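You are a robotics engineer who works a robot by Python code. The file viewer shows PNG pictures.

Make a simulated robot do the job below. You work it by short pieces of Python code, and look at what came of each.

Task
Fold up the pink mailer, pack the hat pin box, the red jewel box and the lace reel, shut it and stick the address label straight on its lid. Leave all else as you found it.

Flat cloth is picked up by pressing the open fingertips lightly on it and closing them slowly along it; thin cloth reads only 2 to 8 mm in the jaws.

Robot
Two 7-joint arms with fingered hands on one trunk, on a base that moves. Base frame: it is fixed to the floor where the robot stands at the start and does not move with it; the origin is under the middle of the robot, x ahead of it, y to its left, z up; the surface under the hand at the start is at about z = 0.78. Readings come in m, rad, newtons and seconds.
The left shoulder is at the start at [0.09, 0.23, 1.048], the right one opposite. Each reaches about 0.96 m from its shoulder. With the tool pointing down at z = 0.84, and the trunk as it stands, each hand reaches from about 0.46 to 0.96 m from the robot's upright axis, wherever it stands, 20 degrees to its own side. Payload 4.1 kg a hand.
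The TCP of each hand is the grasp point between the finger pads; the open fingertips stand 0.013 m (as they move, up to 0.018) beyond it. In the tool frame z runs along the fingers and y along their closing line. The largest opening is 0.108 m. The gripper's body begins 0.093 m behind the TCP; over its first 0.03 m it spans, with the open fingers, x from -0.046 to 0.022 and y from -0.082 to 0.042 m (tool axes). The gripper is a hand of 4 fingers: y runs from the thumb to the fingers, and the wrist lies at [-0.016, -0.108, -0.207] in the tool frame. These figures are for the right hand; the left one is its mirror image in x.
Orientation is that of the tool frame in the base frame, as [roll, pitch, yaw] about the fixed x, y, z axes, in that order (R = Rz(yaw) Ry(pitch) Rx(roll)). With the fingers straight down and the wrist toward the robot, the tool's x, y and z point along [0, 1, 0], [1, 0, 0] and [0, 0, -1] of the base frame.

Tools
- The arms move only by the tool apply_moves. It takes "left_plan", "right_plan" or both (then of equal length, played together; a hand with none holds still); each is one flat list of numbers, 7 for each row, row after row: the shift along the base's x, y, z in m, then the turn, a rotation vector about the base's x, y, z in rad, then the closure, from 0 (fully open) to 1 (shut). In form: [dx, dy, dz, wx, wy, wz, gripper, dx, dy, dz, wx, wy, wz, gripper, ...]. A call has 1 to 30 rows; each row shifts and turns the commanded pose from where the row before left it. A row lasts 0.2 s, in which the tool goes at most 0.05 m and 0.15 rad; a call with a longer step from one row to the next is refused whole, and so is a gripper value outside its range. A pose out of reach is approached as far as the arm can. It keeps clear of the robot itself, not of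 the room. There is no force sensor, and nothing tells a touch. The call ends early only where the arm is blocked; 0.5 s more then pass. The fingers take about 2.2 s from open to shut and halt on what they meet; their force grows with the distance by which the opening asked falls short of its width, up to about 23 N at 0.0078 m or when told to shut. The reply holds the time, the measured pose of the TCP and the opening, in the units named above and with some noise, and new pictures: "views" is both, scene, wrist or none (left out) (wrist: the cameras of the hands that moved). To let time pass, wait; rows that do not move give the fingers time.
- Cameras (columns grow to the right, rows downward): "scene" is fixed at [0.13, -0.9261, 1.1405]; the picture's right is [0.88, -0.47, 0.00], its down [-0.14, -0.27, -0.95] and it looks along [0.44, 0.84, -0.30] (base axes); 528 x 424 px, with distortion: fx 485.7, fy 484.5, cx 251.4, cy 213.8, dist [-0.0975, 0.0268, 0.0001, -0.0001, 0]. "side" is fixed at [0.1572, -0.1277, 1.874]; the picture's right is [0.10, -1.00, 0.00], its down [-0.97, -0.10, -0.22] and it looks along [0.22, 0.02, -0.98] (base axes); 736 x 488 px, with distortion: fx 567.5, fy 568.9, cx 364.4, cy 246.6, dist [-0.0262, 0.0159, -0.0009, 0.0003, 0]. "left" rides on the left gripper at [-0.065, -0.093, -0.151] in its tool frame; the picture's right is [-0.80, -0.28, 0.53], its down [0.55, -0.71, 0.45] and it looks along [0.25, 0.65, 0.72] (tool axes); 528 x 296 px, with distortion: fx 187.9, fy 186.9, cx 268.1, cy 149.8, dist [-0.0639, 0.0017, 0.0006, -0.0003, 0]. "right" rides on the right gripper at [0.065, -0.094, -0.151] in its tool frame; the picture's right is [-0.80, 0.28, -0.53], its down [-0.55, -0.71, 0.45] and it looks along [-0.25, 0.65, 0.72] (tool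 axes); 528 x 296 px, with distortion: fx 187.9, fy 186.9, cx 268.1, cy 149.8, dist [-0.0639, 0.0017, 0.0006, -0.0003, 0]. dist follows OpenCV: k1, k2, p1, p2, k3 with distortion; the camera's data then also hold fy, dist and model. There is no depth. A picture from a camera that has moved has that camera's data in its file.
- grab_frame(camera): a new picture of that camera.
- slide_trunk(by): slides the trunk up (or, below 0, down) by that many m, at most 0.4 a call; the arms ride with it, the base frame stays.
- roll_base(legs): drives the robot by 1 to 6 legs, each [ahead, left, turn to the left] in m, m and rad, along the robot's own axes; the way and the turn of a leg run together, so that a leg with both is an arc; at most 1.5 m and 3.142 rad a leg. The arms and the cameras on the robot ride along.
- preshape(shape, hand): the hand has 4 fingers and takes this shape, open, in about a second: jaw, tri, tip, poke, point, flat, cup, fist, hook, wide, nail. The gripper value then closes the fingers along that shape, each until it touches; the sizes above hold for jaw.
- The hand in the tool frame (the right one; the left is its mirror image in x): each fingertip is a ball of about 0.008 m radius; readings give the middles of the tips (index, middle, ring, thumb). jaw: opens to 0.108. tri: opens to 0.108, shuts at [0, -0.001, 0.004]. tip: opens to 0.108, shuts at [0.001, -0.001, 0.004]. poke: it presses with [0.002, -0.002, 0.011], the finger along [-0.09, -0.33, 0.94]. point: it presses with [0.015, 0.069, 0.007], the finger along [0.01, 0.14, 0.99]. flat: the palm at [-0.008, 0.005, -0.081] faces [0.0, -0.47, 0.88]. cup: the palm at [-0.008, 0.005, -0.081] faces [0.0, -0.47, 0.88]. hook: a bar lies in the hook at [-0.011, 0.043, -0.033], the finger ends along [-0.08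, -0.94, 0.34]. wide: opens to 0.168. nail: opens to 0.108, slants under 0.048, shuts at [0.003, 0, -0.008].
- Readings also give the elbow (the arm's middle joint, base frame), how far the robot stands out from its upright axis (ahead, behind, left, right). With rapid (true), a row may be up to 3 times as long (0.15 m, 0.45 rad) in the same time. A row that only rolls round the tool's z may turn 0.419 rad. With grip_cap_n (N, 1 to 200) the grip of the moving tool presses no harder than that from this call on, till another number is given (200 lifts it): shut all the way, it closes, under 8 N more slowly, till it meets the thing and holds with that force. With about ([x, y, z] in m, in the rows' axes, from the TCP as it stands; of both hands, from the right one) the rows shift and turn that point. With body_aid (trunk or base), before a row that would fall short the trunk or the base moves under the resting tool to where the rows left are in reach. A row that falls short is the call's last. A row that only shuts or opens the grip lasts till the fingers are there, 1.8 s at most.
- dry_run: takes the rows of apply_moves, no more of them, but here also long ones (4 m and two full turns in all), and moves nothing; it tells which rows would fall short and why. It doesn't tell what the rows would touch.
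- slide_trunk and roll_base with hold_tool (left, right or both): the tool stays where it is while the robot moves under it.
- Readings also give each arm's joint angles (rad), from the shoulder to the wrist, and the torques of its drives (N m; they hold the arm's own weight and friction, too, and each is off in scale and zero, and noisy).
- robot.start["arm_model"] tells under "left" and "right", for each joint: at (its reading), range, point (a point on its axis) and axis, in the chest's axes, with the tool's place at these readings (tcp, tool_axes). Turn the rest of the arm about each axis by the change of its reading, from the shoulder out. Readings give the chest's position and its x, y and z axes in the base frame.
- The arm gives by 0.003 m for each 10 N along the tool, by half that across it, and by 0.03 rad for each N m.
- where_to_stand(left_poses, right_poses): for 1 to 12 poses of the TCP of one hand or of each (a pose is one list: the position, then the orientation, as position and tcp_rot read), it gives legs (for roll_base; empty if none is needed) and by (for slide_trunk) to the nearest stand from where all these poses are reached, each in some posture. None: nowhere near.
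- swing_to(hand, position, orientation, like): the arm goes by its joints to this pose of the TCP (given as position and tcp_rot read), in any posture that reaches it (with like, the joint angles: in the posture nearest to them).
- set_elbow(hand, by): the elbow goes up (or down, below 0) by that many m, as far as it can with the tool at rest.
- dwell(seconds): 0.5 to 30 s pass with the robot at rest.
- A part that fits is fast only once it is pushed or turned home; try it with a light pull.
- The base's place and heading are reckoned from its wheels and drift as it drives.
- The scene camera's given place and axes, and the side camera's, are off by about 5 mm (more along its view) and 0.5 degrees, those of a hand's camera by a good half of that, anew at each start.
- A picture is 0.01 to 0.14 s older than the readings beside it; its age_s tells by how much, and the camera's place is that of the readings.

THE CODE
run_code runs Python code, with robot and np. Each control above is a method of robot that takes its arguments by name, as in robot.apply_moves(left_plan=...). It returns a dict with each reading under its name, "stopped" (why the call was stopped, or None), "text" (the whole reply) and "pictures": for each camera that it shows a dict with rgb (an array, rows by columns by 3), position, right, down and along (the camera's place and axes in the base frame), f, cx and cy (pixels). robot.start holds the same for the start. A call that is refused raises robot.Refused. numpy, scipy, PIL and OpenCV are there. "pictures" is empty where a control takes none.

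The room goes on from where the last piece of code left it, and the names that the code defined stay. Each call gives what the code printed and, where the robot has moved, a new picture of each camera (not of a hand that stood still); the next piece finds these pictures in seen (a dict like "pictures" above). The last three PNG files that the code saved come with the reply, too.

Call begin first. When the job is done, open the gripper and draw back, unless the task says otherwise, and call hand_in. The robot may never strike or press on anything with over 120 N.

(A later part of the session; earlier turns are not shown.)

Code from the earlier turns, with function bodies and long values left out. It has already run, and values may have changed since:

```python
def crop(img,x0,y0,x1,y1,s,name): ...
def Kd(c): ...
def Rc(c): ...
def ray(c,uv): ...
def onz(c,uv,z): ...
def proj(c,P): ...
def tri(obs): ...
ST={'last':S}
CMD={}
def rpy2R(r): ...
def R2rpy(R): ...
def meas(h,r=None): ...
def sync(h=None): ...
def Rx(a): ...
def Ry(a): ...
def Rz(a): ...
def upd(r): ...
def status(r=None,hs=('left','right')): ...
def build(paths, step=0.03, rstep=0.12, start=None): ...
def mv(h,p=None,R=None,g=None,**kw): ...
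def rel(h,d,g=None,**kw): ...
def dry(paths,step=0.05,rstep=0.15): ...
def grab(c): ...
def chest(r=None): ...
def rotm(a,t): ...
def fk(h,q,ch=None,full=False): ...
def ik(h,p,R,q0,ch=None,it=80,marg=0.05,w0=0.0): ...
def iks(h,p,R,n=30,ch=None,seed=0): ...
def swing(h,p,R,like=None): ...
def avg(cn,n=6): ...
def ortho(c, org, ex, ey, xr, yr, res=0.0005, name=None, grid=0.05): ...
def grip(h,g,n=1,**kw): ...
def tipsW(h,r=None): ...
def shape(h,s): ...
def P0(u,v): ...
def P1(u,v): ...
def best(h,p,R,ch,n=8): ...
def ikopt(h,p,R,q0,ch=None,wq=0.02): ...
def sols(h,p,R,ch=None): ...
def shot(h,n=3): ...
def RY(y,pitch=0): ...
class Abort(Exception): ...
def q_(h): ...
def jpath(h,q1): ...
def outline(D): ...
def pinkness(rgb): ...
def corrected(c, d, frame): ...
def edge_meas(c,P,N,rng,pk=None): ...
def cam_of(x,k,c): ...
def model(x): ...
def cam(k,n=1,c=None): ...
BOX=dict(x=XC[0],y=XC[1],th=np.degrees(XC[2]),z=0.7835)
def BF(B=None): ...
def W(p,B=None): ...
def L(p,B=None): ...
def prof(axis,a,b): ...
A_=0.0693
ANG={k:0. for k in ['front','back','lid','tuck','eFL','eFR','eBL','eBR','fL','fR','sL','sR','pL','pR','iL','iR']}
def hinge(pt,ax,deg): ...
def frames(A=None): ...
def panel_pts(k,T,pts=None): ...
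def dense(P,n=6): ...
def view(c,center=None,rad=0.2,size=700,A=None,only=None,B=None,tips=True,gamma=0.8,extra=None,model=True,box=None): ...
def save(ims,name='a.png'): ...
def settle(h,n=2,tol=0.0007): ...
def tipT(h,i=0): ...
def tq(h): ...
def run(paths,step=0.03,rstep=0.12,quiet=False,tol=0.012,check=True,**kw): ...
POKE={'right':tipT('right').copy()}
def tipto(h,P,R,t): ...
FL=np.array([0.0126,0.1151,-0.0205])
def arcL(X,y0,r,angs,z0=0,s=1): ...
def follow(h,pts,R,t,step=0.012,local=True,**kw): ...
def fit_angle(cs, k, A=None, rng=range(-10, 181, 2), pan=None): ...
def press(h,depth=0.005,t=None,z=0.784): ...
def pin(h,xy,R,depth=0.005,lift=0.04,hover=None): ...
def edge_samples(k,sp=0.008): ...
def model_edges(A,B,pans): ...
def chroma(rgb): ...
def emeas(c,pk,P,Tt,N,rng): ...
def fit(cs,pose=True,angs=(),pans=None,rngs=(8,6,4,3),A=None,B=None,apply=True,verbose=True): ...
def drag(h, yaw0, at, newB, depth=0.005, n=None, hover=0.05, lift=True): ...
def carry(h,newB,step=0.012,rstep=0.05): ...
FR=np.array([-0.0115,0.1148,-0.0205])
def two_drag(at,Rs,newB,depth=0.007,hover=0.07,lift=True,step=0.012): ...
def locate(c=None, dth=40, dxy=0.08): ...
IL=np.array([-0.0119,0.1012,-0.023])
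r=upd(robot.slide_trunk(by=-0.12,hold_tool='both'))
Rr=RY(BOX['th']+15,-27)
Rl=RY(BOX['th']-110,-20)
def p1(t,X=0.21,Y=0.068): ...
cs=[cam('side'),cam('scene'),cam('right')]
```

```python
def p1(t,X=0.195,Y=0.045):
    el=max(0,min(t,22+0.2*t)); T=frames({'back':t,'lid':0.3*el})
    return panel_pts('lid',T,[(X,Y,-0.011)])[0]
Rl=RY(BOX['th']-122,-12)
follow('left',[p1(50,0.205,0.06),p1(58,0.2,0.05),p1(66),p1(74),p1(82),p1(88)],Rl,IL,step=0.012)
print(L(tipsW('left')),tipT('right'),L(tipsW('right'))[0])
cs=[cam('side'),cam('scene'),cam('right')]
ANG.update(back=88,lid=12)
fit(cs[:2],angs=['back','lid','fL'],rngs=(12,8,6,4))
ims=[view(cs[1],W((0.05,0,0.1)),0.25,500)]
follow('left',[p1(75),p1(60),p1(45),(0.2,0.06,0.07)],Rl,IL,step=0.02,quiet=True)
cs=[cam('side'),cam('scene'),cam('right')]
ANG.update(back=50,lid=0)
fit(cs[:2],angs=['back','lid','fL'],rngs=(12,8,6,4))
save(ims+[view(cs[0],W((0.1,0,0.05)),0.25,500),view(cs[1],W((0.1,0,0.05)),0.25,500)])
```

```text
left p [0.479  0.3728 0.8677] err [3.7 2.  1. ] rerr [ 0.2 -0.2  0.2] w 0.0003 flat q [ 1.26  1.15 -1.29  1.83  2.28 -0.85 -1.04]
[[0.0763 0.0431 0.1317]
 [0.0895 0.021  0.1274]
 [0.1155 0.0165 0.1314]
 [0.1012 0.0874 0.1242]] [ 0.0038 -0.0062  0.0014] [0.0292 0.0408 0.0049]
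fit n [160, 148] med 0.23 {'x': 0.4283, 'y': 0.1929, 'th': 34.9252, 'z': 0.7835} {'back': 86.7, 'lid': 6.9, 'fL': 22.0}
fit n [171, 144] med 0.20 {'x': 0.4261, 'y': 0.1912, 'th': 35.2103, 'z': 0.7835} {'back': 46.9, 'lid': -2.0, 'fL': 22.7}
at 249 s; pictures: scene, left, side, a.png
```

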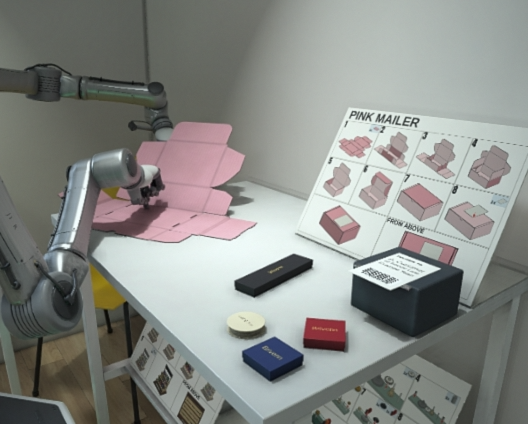

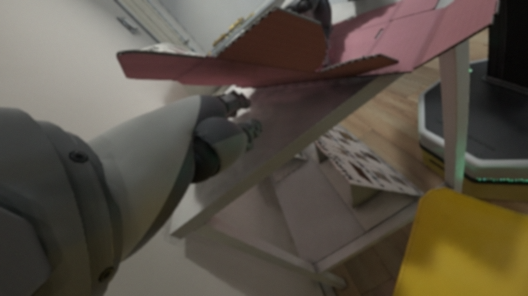

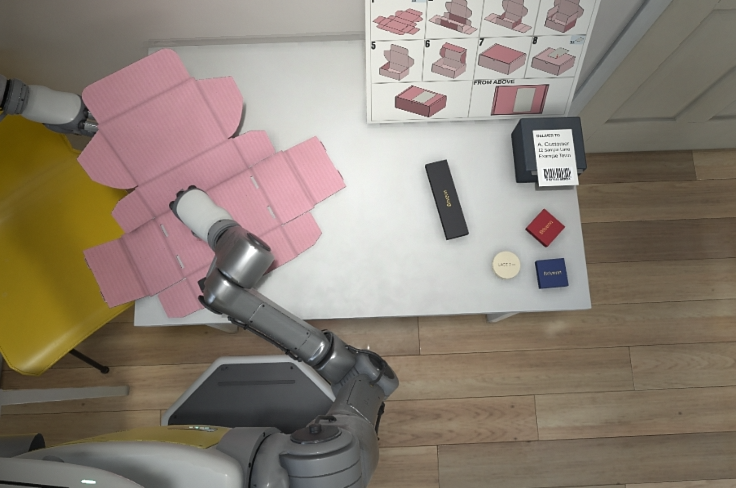

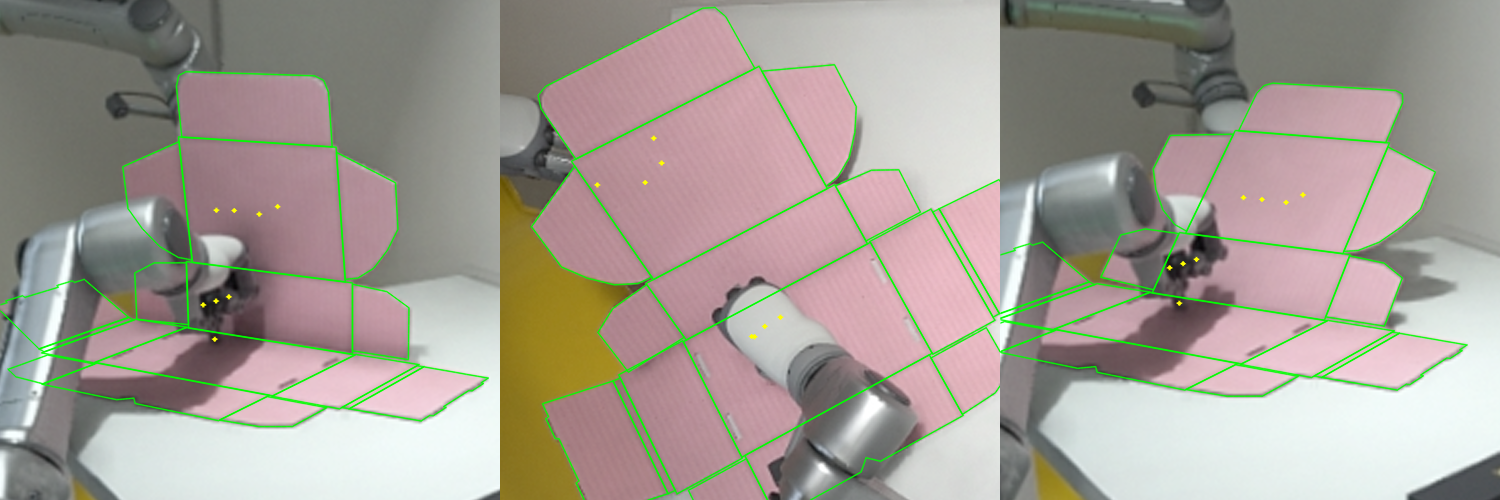

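```python
rel('right',(-0.01,-0.01,0.04),quiet=True)
r=upd(robot.slide_trunk(by=0.11,hold_tool='both')); sync(); print(r['chest position'])
cs=[cam('side',2),cam('scene',2)]
fit(cs,angs=['back','lid','fL'],rngs=(6,4,3))
Rr=RY(BOX['th']+30,-27)
t=POKE['right']; tgt=W((-0.139,0,0.0085))
run({'right':[(tgt+[0,0,0.04]-Rr@t,Rr),(tgt+[0,0,0.008]-Rr@t,Rr)]}); settle('right')
press('right',depth=0.008,z=0.782)
cs=[cam('side',2),cam('scene',2),cam('right',2)]
fit(cs[:2],angs=['back','lid','fL'],rngs=(6,4,3))
save([view(cs[1],W((-0.13,0,0.02)),0.08,500),view(cs[2],size=500,box=(150,100,350,296))])
```

```text
[-0.078, 0.1424, 1.2304]
fit n [162, 154] med 0.17 {'x': 0.4263, 'y': 0.1914, 'th': 35.2018, 'z': 0.7835} {'back': 46.9, 'lid': -2.2, 'fL': 22.9}
right p [0.3148 0.107  0.8024] err [ 0.3 -0.7  0.3] rerr [ 0.5 -0.2 -0.4] w 0.0 poke q [-0.11  0.77 -0.8   2.34  0.43 -0.52 -0.01]
pin right tip local [-0.1407 -0.001   0.0026] bend [-0.6 -1.8 -0.6] zerr 6.0
fit n [169, 153] med 0.15 {'x': 0.4261, 'y': 0.1913, 'th': 35.2166, 'z': 0.7835} {'back': 46.5, 'lid': -1.6, 'fL': 23.0}
at 256 s; pictures: scene, right, side, a.png
```

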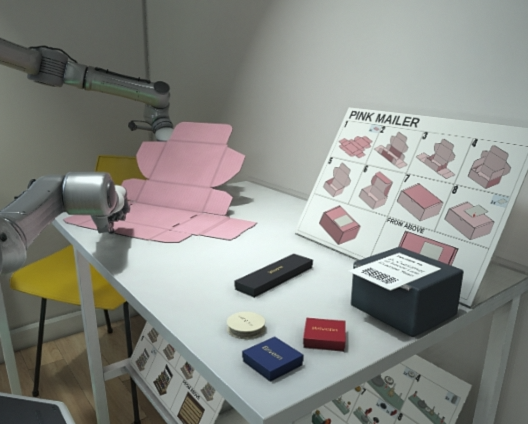

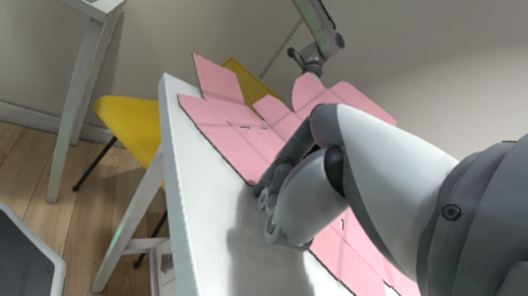

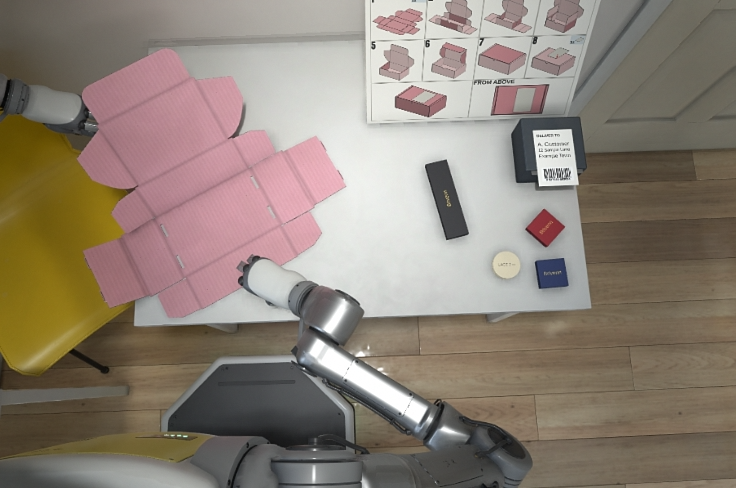

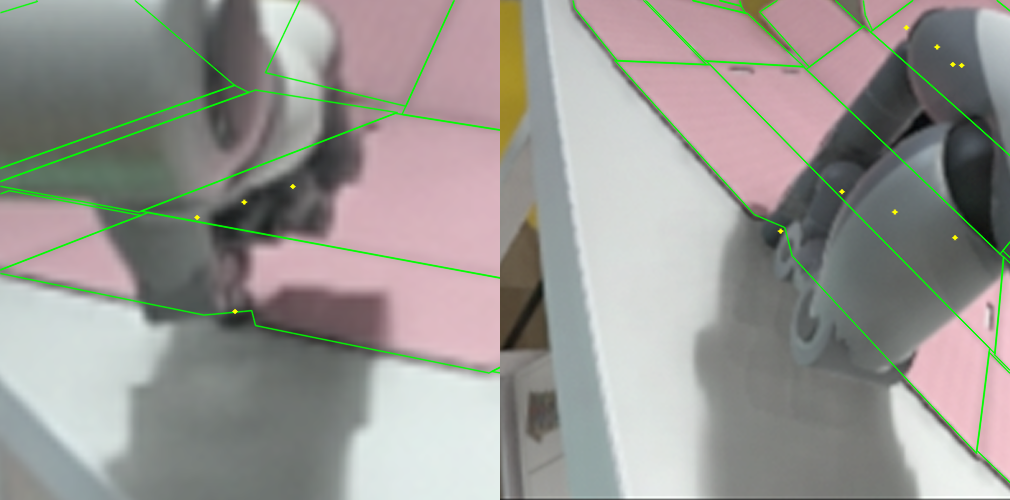

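```python
def p2(t,X=0.175,Y=0.008):
    T=frames({'back':t,'lid':6 if t>50 else 0})
    return panel_pts('lid',T,[(X,Y,-0.011)])[0]
Rl=RY(BOX['th']-128,-12)
follow('left',[p2(38),p2(50),p2(60),p2(70),p2(80),p2(90),p2(98),p2(105)],Rl,IL,step=0.012)
print(L(tipsW('left')),tipT('right'),L(tipsW('right'))[0])
cs=[cam('side'),cam('scene'),cam('right')]
ANG.update(back=102,lid=6)
fit(cs[:2],angs=['back','lid','fL'],rngs=(12,8,6,4))
save([view(cs[0],W((0.0,0,0.05)),0.25,500),view(cs[1],W((0.0,0,0.08)),0.25,500),view(cs[2],size=500,box=(50,0,400,296))])
```

```text
left p [0.4768 0.32   0.8463] err [-1.2  0.4  1.4] rerr [0.2 0.3 0.6] w 0.1037 flat q [ 1.14  0.92 -1.38  1.68  2.19 -0.77 -1.19]
[[ 0.0478  0.0076  0.1101]
 [ 0.0583 -0.0163  0.1059]
 [ 0.0838 -0.0233  0.1097]
 [ 0.0764  0.0487  0.1029]] [ 0.0038 -0.0011  0.0028] [-0.1406  0.0007  0.0023]
fit n [199, 106] med 0.42 {'x': 0.4243, 'y': 0.192, 'th': 35.3, 'z': 0.7835} {'back': 87.9, 'lid': 26.9, 'fL': 30.4}
at 261 s; pictures: scene, left, side, a.png
```

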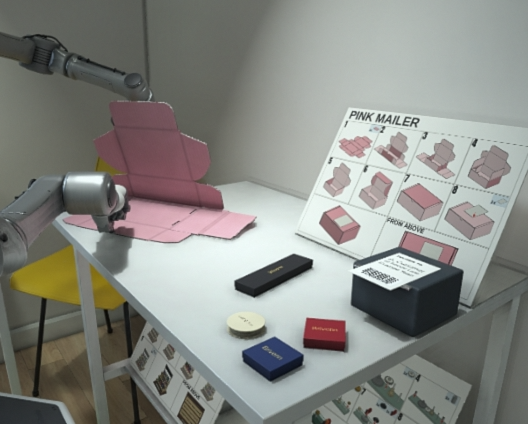

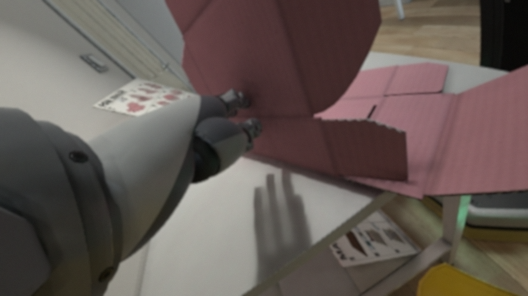

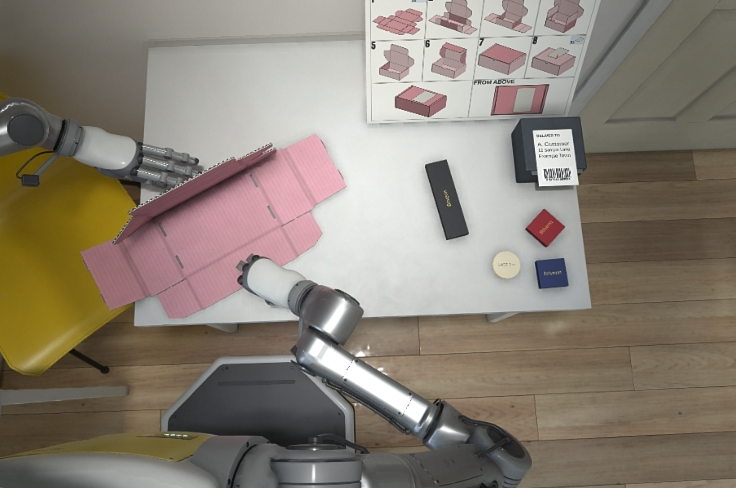

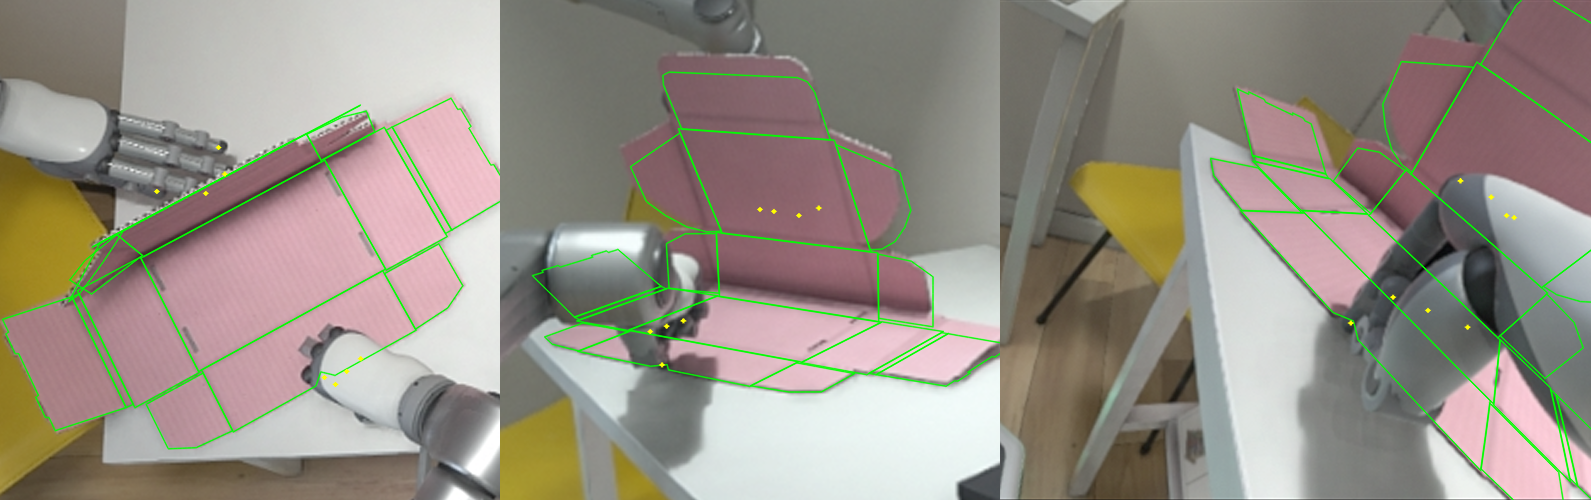

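```python
_frames=frames
ANG['tip']=0.
def frames(A=None):
    T=_frames(A); t={**ANG,**(A or {})}['tip']
    if t:
        M=hinge((-A_,0,0),(0,-1,0),t); T={k:M@v for k,v in T.items()}
    return T
ANG.update(back=98,lid=6,tip=6,front=6,fL=23)
fit(cs,angs=['back','lid',('tip','front')],rngs=(10,8,6,4))
ANG.update(tip=0,front=0)
follow('left',[p2(112),p2(119),p2(126),p2(132),p2(137)],Rl,IL,step=0.012)
print(L(tipsW('left')),tipT('right'),L(tipsW('right'))[0])
cs=[cam('side'),cam('scene'),cam('right')]
ANG.update(back=133,lid=6)
fit(cs,angs=['back','lid',('tip','front')],rngs=(12,8,6,4))
ims=[view(cs[1],W((0.0,0,0.08)),0.25,500)]
ANG.update(tip=0,front=0)
follow('left',[p2(125),p2(110),p2(95),p2(80),p2(68)],Rl,IL,step=0.02,quiet=True)
cs=[cam('side'),cam('scene'),cam('right')]
ANG.update(back=88,lid=0)
fit(cs,angs=['back','lid','fL'],rngs=(12,8,6,4))
save(ims+[view(cs[0],W((0.0,0,0.05)),0.25,500),view(cs[1],W((0.0,0,0.1)),0.25,500)])
```

```text
fit n [214, 149, 100] med 0.39 {'x': 0.4247, 'y': 0.1908, 'th': 35.0502, 'z': 0.7835} {'back': 85.5, 'lid': 21.4, 'tip': 8.0, 'front': 8.0}
left p [0.4335 0.2897 0.8211] err [-0.1  0.9  2.9] rerr [0.  0.4 0.5] w 0.1037 flat q [ 1.13  0.92 -1.48  1.83  2.09 -0.6  -1.09]
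[[-0.0057  0.0078  0.085 ]
 [ 0.007  -0.0163  0.081 ]
 [ 0.0325 -0.0233  0.0847]
 [ 0.025   0.0487  0.0779]] [ 0.0031 -0.0043  0.0016] [-0.1413 -0.0032  0.0039]
fit n [145, 165, 95] med 0.32 {'x': 0.4222, 'y': 0.1903, 'th': 36.199, 'z': 0.7835} {'back': 131.9, 'lid': 4.0, 'tip': 5.9, 'front': 5.9}
fit n [164, 155, 129] med 0.21 {'x': 0.4219, 'y': 0.1904, 'th': 36.3539, 'z': 0.7835} {'back': 89.1, 'lid': -0.5, 'fL': 22.0}
at 266 s; pictures: scene, left, side, a.png
```

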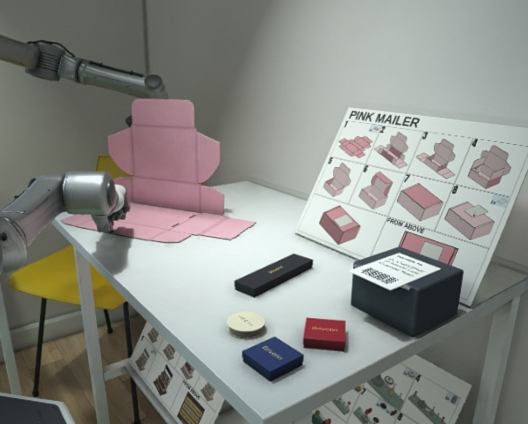

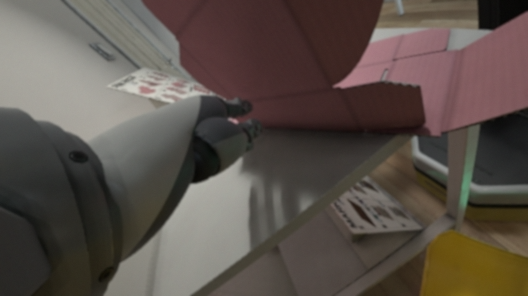

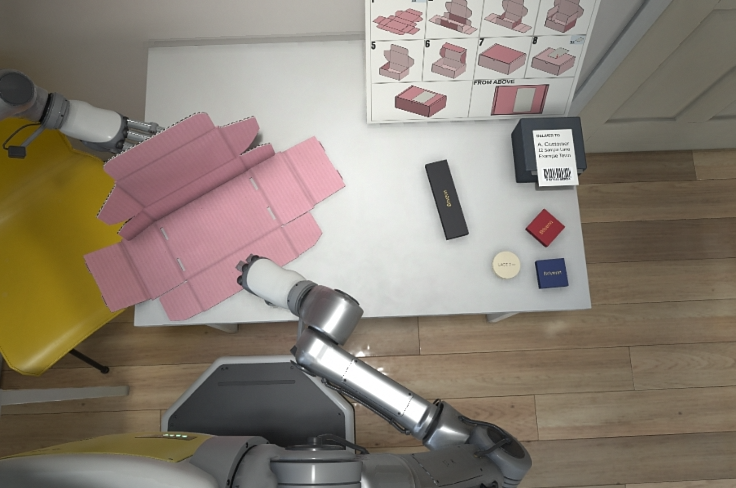

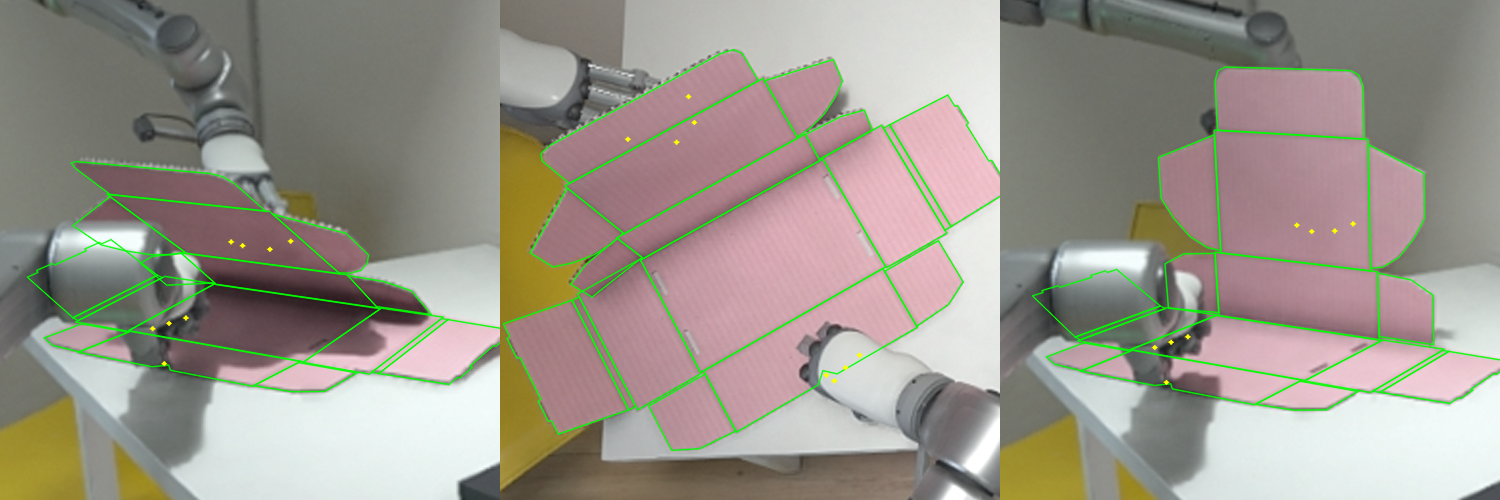

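```python
def tqa(h,n=4):
    return np.mean([np.array(upd(robot.dwell(seconds=0.5))[h+'_joint torques']) for i in range(n)],0)
def force(h,dtau,pt=None):
    p,R,P,A=fk(h,q_(h),None,True); pt=tipsW(h)[0] if pt is None else pt
    J=np.cross(A,pt-P); w=1/np.array([1,1,.6,.6,.15,.15,.1])
    F=np.linalg.lstsq(J*w[:,None],-dtau*w,rcond=None)[0]; return F
T=[]
pt=tipsW('right')[0]
for i in range(6):
    T.append((tqa('right',2),meas('right')[0][2]-CMD['right'][0][2],tipsW('right')[0][2]))
    rel('right',(0,0,0.003),quiet=True,check=False)
for t,e,z in T: print(force('right',t-T[-1][0],pt).round(1),round(e*1000,1),round(z,4),t.round(2))
follow('left',[(0.15,0.2,0.12)],Rl,IL,step=0.025)
rel('right',(0,0,0.05))
```

```text
[ 1.7  4.6 11.6] 8.3 0.7874 [ 0.92  9.82  1.13  0.92 -0.45 -2.   -0.11]
[3.1 4.8 6.1] 5.6 0.788 [ 1.42  8.54  2.01  3.66 -0.47 -1.08  0.01]
[0.4 0.9 0.9] 3.1 0.7886 [ 4.5   6.12  3.2   6.74 -0.92  0.61  0.1 ]
[ 1.   1.5 -1.5] 1.5 0.7908 [ 5.26  6.28  3.86  7.68 -0.91  0.94  0.16]
[ 0.7  0.8 -1.1] -0.7 0.7916 [ 4.94  5.78  3.89  7.46 -0.92  0.99  0.22]
[0. 0. 0.] 0.2 0.7955 [ 4.96  6.13  3.6   7.03 -0.92  0.98  0.17]
left p [0.4401 0.5355 0.8589] err [-0.5  1.5 -1.1] rerr [0.2 0.2 0.1] w 0.0001 flat q [ 0.98  1.2  -1.21  1.49  2.39 -1.14 -1.6 ]
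right p [0.3138 0.1065 0.85  ] err [-0.7 -1.2 -0.5] rerr [-0.2  0.1  0.2] w 0.0 poke q [-0.07  0.81 -0.77  2.46  0.43 -0.64  0.07]
at 279 s; pictures: scene, right, left, side
```

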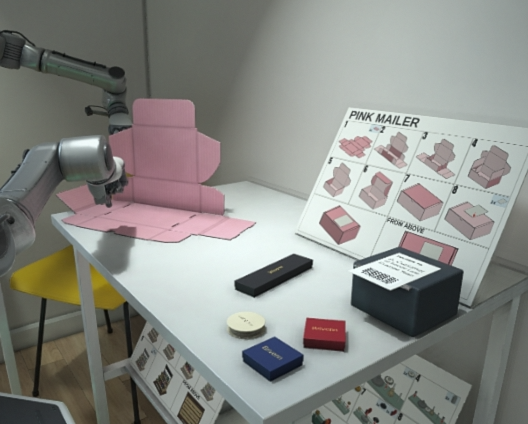

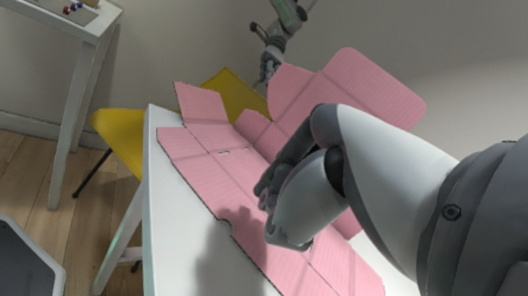

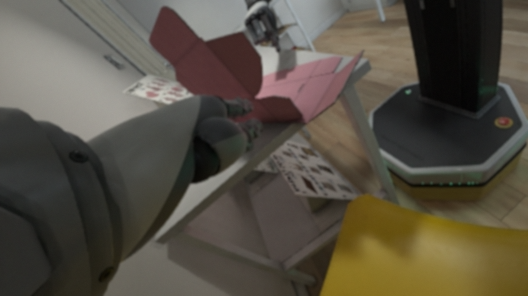

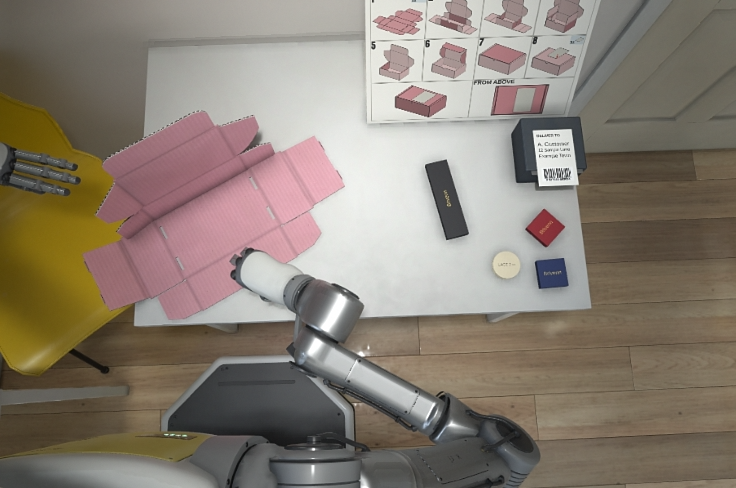

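```python
rel('right',(0.03,-0.12,0.03),quiet=True)
cs=[cam('side',2),cam('scene',2)]
fit(cs,angs=['back','lid','fL','tuck'],rngs=(6,4,3))
c=cs[0]; ZT=0.781
print('board',onz(c,[(366,123),(567,117)],ZT),'table',onz(c,[(134,326),(591,307),(148,48)],ZT))
T=frames(); g=W(panel_pts('tuck',T,[(0.32,0)])[0]); print(g)
B1=dict(x=0.51,y=0.18,th=25,z=BOX['z'])
print(q_('left'))
for nm,h,p,R in [('grip','left',g,RY(BOX['th'])),('grip2','left',W(L(g),B1),RY(25)),('grip3','left',W(L(g),B1),RY(8)),
   ('pin','left',W((0.02,0.0,0.01),B1),RY(-35,-20)),('push','right',W((-0.135,-0.02,0.01),B1)-RY(45)@FR,RY(45))]:
    o=sols(h,p,R); print(nm,[(x[0],x[1].tolist()) for x in o if x[1][5]<0][:2])
```

```text
fit n [165, 166] med 0.18 {'x': 0.4234, 'y': 0.1924, 'th': 35.9571, 'z': 0.7835} {'back': 88.9, 'lid': -0.5, 'fL': 21.9, 'tuck': -0.3}
board [[ 0.6663 -0.0863  0.781 ]
 [ 0.721  -0.5075  0.781 ]] table [[ 0.203   0.3221  0.781 ]
 [ 0.3236 -0.5608  0.781 ]
 [ 0.7963  0.4014  0.781 ]]
[0.4847 0.2369 1.0341]
[ 0.976  1.196 -1.213  1.492  2.389 -1.136 -1.593]
grip [(0.36, [1.93, 0.63, -1.87, 2.15, 1.23, -1.42, 2.46]), (0.36, [1.93, 0.63, -1.87, 2.15, 1.23, -1.42, 2.46])]
grip2 [(0.67, [1.82, 0.57, -1.79, 1.84, 1.14, -1.32, 2.07]), (0.67, [1.82, 0.57, -1.79, 1.84, 1.14, -1.32, 2.08])]
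grip3 [(0.63, [1.6, 0.65, -1.55, 1.88, 0.95, -1.34, 1.72]), (0.63, [1.6, 0.65, -1.55, 1.88, 0.95, -1.34, 1.72])]
pin [(0.78, [0.64, 0.54, -1.19, 1.73, 0.07, -0.65, 0.89]), (0.76, [0.44, 0.36, -0.88, 1.75, 0.22, -0.77, 0.41])]
push [(0.2, [0.97, 1.09, -2.1, 2.32, -0.32, -0.9, 1.69]), (0.2, [0.97, 1.09, -2.1, 2.32, -0.32, -0.9, 1.69])]
at 280 s; pictures: scene, right, side
```

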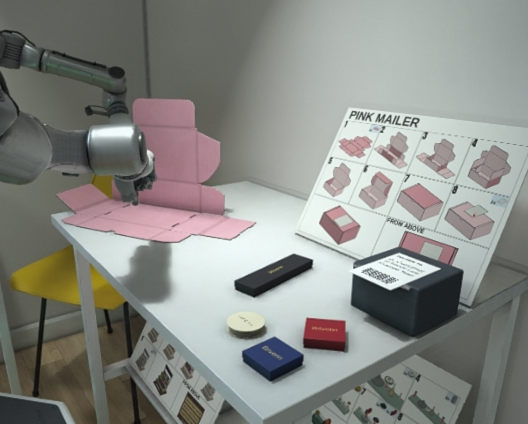

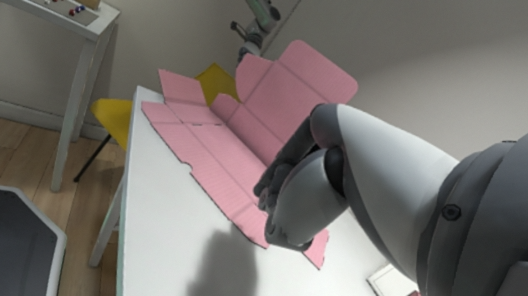

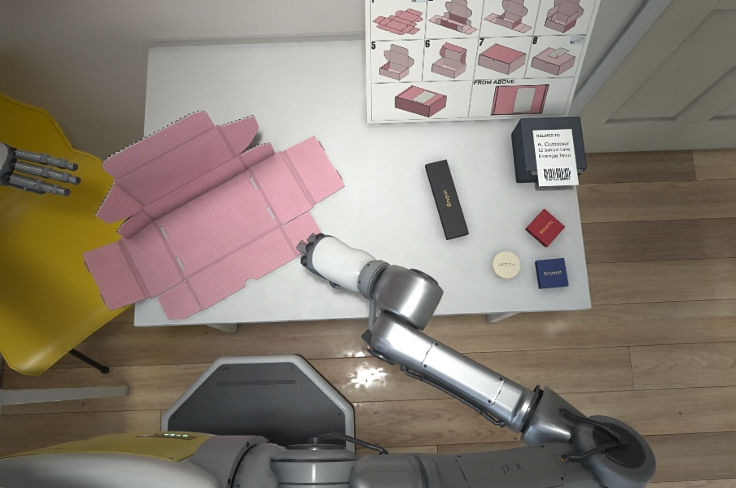

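```python
shape('right','flat')
mv('right',(0.36,-0.14,0.88),RY(55))
mv('left',(0.44,0.53,1.13),RY(-80),quiet=True)
shape('left','jaw')
Rl=RY(BOX['th'])
o=[x for x in sols('left',g+[0,0,0.12],Rl) if x[1][5]<0]; print(o[:2])
jpath('left',o[0][1]); ql=o[0][1]
```

```text
right p [ 0.3584 -0.1384  0.8791] err [-1.6  1.6 -0.9] rerr [-0.1  0.3 -0. ] w 0.0 flat q [-0.07  1.57 -0.55  2.46  0.92 -0.57  0.23]
[(0.39, array([ 2.3 ,  0.68, -1.94,  2.12,  1.55, -1.26,  2.28]), array([0.25, 0.46, 1.52])), (0.39, array([ 2.3 ,  0.68, -1.94,  2.12,  1.55, -1.26,  2.28]), array([0.25, 0.46, 1.52]))]
0.0 tcp [0.44 0.53 1.13] wrist [0.43 0.64 1.34] elbow [0.1  0.74 1.33]
0.2 tcp [0.44 0.46 1.13] wrist [0.46 0.54 1.35] elbow [0.16 0.71 1.35]
0.4 tcp [0.44 0.39 1.14] wrist [0.47 0.44 1.36] elbow [0.21 0.66 1.39]
0.6 tcp [0.45 0.32 1.14] wrist [0.46 0.34 1.37] elbow [0.24 0.6  1.43]
0.8 tcp [0.46 0.27 1.14] wrist [0.43 0.25 1.37] elbow [0.26 0.53 1.48]
1.0 tcp [0.48 0.23 1.16] wrist [0.39 0.18 1.36] elbow [0.25 0.46 1.52]
at 289 s; pictures: scene, right, left, side
```

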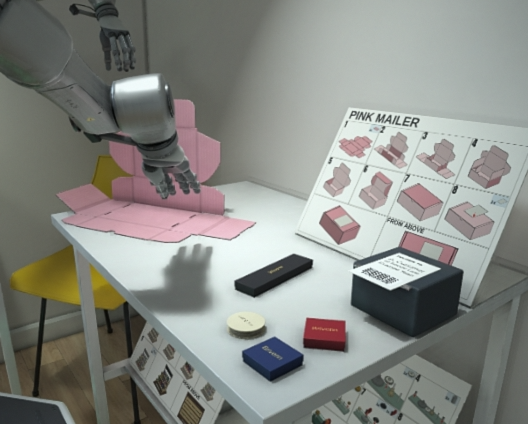

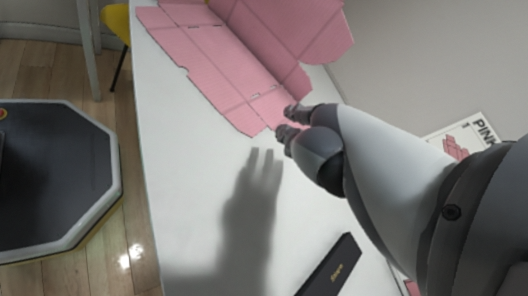

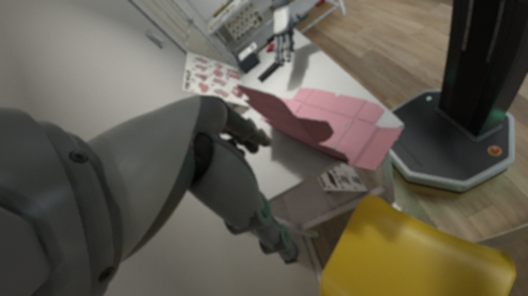

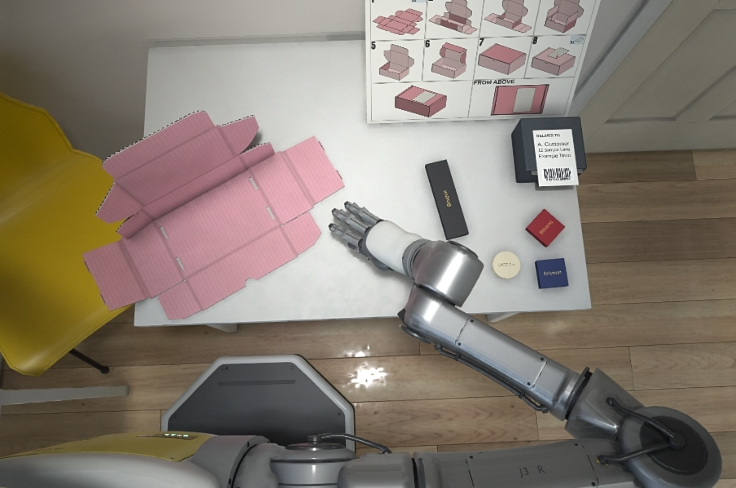

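```python
swing('left',g+[0,0,0.12],Rl,like=ql)
grip('left',0.4)
mv('left',g+[0,0,0.05],Rl,quiet=True); settle('left')
mv('left',g+[0,0,-0.005],Rl,step=0.02); settle('left')
r=grip('left',1.0,2,grip_cap_n=12); r=upd(robot.dwell(seconds=0.5)); print(r['left_grip_width'],r['left_fingertips'])
rel('left',(0,0,0.035),step=0.012)
cs=[cam('side'),cam('scene'),cam('right')]
B={**BOX,'z':BOX['z']+0.035}
save([view(cs[0],W((0.0,0,0.1)),0.3,500,B=B),view(cs[1],W((0.0,0,0.15)),0.3,500,B=B),view(cs[2],size=500,box=(50,0,400,296),B=B)])
```

```text
left p [0.4853 0.2371 1.1536] err [ 0.6  0.2 -0.5] rerr [-0.2  0.4 -0.2] w 0.1054 jaw q [ 2.26  0.7  -1.91  2.13  1.53 -1.3   2.28]
left p [0.4829 0.2367 1.0287] err [-1.8 -0.2 -0.4] rerr [-0.1 -0.1 -0. ] w 0.0642 jaw q [ 2.08  0.59 -2.03  2.17  1.25 -1.25  2.53]
0.0 [[-0.0089, 0.0023, 0.0043], [0.0099, 0.0029, 0.0042], [0.0268, 0.0014, 0.0008], [0.0002, -0.0118, 0.0029]]
left p [0.4853 0.2352 1.0663] err [ 0.6 -1.7  2.2] rerr [ 0.2  0.4 -0.1] w 0.0 jaw q [ 2.14  0.62 -1.99  2.17  1.35 -1.26  2.45]
at 304 s; pictures: scene, left, side, a.png
```

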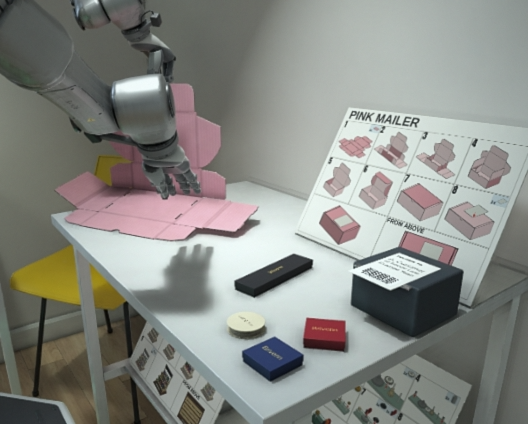

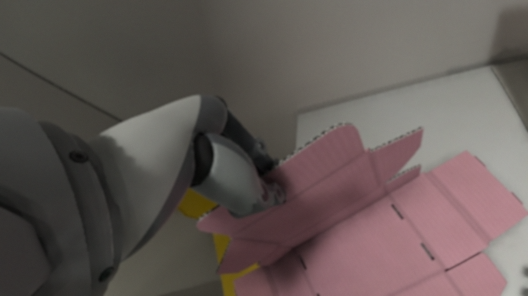

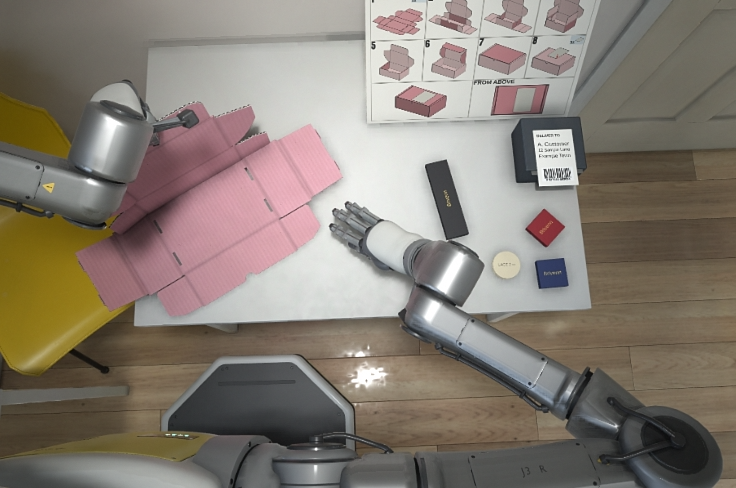

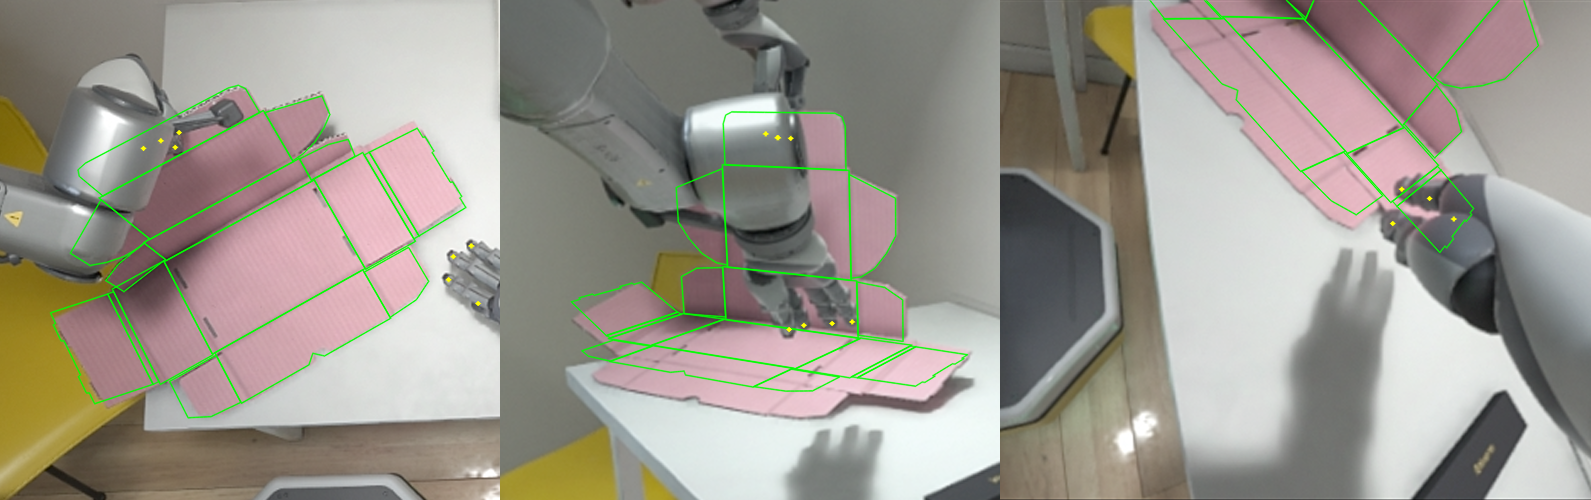

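```python
mv('right',(0.40,-0.25,0.88),RY(80),quiet=True)
rel('left',(0,0,0.045),step=0.012,quiet=True)
carry('left',dict(x=0.51,y=0.18,th=8),step=0.012,rstep=0.04)
upd(robot.dwell(seconds=1.5))
cs=[cam('side'),cam('scene'),cam('right')]
B={**BOX,'z':BOX['z']+0.08}
save([view(cs[0],W((0.0,0,0.1)),0.3,500,B=B),view(cs[1],W((0.0,0,0.15)),0.3,500,B=B),view(cs[2],size=500,box=(50,0,400,296),B=B)])
```

```text
left p [0.5869 0.189  1.1087] err [ 1.9 -1.5 -0.4] rerr [ 0.2  0.1 -0.1] w 0.0 jaw q [ 2.08  0.61 -1.92  1.86  1.28 -1.    1.81]
at 312 s; pictures: scene, right, left, side, a.png
```

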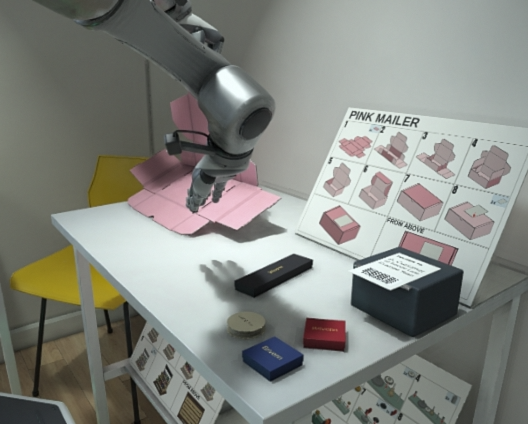

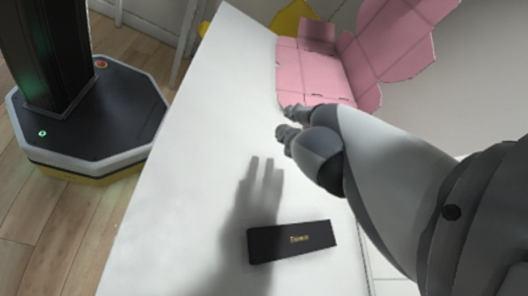

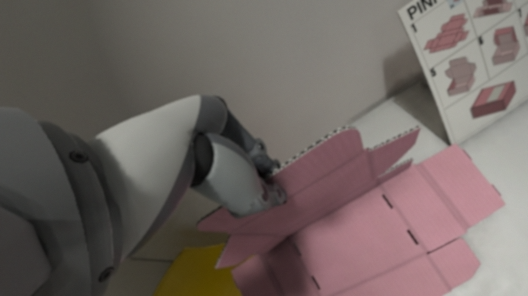

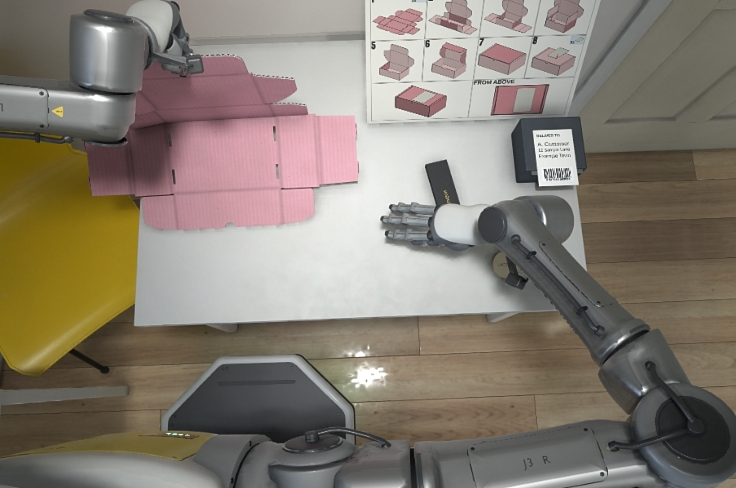

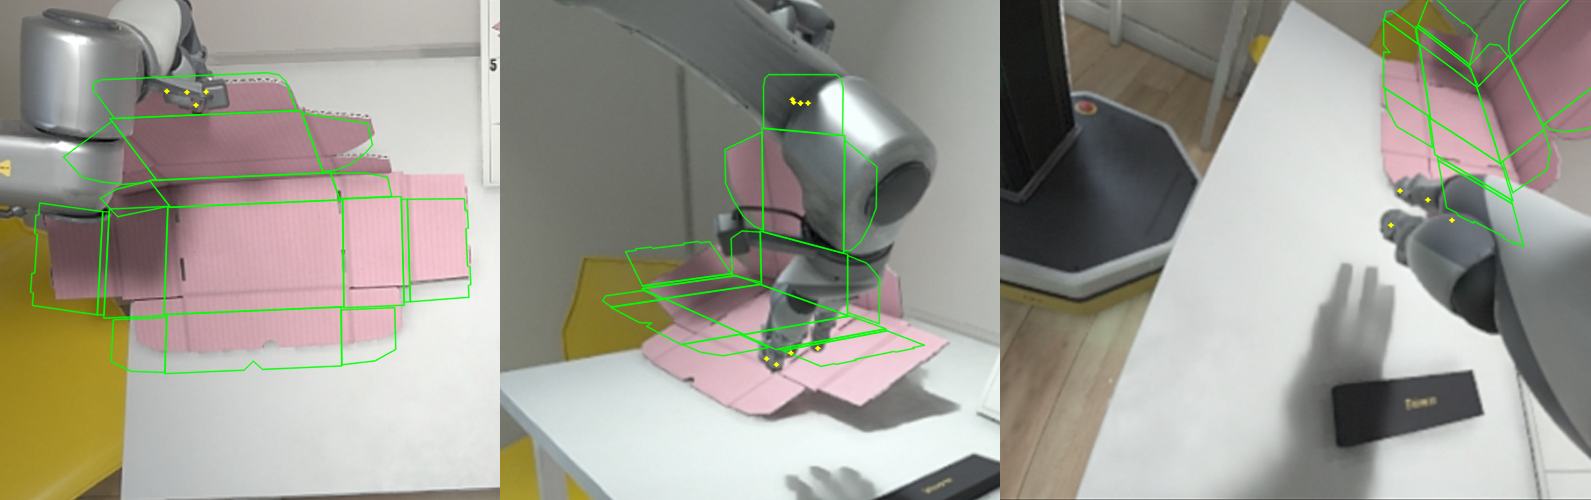

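```python
rel('left',(-0.015,0,0.0),step=0.01,quiet=True)
Rr=RY(98,-3)
follow('right',[(0.005,-0.31,0.05),(0.005,-0.30,0.012)],Rr,FR,step=0.025); settle('right')
follow('right',[(0.005,-0.243,0.010)],Rr,FR,step=0.012); settle('right'); print(tipsW('right'))
run({'left':[(CMD['left'][0]+[0.008,0,-0.04],None),(CMD['left'][0]+[0.015,0,-0.078],None)]},step=0.01)
cs=[cam('side'),cam('scene'),cam('right')]
save([view(cs[0],W((0.0,0,0.1)),0.3,500),view(cs[1],W((0.0,0,0.15)),0.3,500),view(cs[2],size=500,box=(50,0,400,296))])
```

```text
right p [ 0.5584 -0.2302  0.7682] err [-2.7  0.2 -0.8] rerr [0.1 0.1 0.2] w 0.0 flat q [ 0.62  1.03 -0.7   1.18  1.93 -1.34 -1.59]
right p [ 0.5534 -0.1764  0.7659] err [ 0.2 -2.4 -1.1] rerr [ 0.2 -0.1 -0.3] w 0.0 flat q [ 0.6   1.01 -0.7   1.33  1.88 -1.26 -1.45]
[[ 0.5264 -0.0773  0.7952]
 [ 0.5491 -0.0595  0.7951]
 [ 0.5729 -0.0651  0.7994]
 [ 0.5323 -0.1237  0.8007]]
left p [0.585  0.1897 1.0309] err [-0.  -0.8 -0.2] rerr [ 0.   0.1 -0.1] w 0.0 jaw q [ 1.96  0.56 -1.99  1.87  1.1  -0.97  1.96]
at 323 s; pictures: scene, right, left, side, a.png
```

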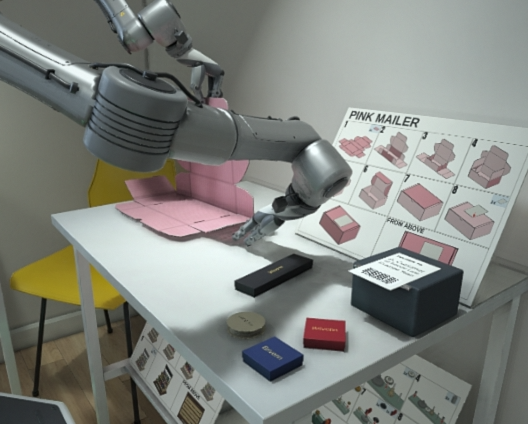

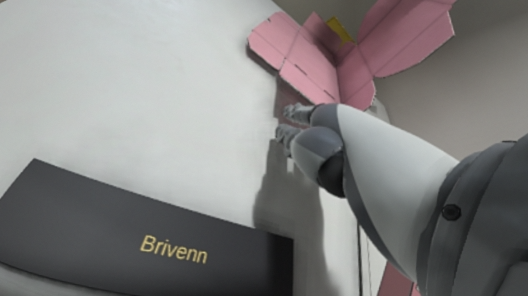

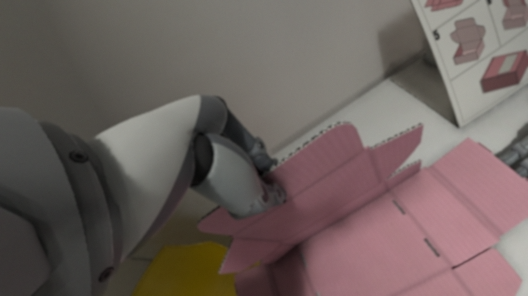

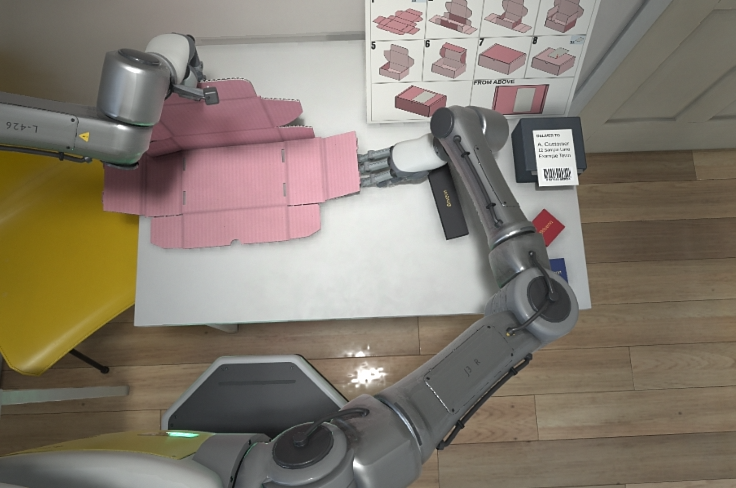

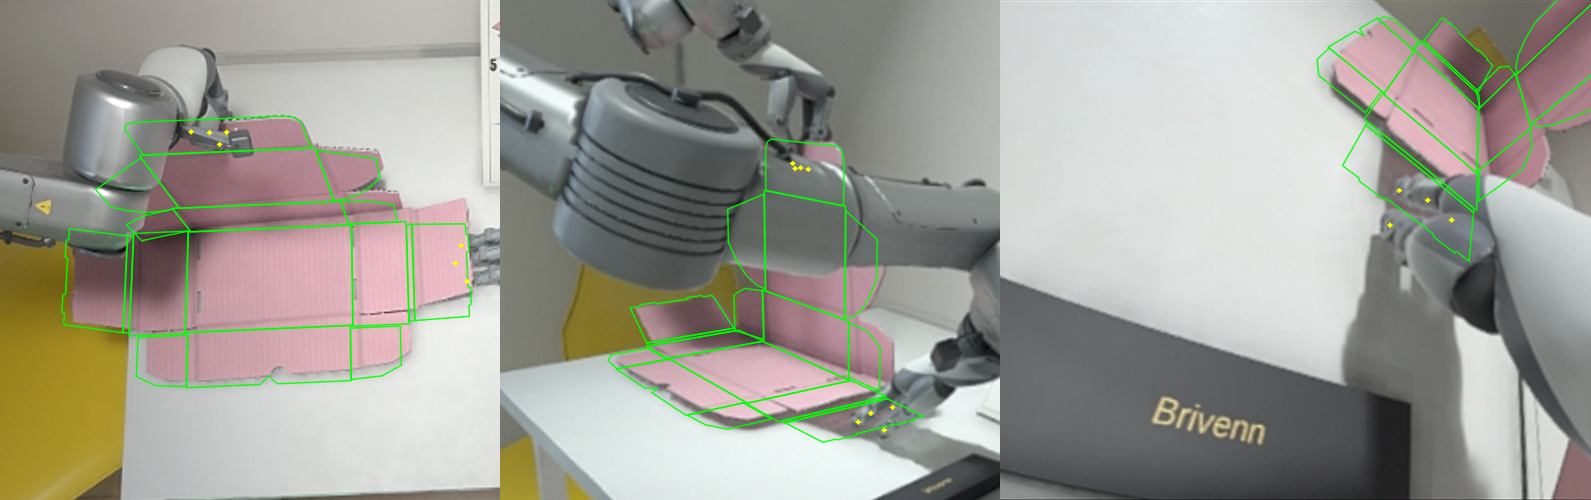

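```python
grip('left',0.4,2,grip_cap_n=200)
rel('left',(0,0,0.08),quiet=True)
mv('left',(0.42,0.24,1.12),RY(-15),quiet=True)
shape('left','poke'); print(ST['last']['left_fingertips'])
mv('left',(0.38,0.30,0.98),RY(-42,-15))
cs=[cam('side',2),cam('scene',2),cam('left',2)]
ANG.update(sR=5)
a,b=fit(cs,angs=['back','sR'],rngs=(10,8,6,4))
save([view(cs[0],W((0.0,0,0.05)),0.3,600),view(cs[2],size=600,box=(150,0,528,296))])
```

```text
[[-0.0031, 0.0004, 0.0029], [0.0106, -0.0038, -0.0502], [0.0269, -0.0077, -0.0593], [-0.0058, -0.0033, -0.0435]]
left p [0.3811 0.2993 0.979 ] err [ 1.1 -0.7 -1. ] rerr [ 0.5  0.1 -0.2] w 0.0 poke q [ 1.51  1.24 -2.08  2.43 -0.17 -0.56  1.71]
fit n [143, 113, 108] med 0.51 {'x': 0.5211, 'y': 0.1902, 'th': 10.2133, 'z': 0.7835} {'back': 86.9, 'sR': 7.3}
at 333 s; pictures: scene, left, side, a.png
```

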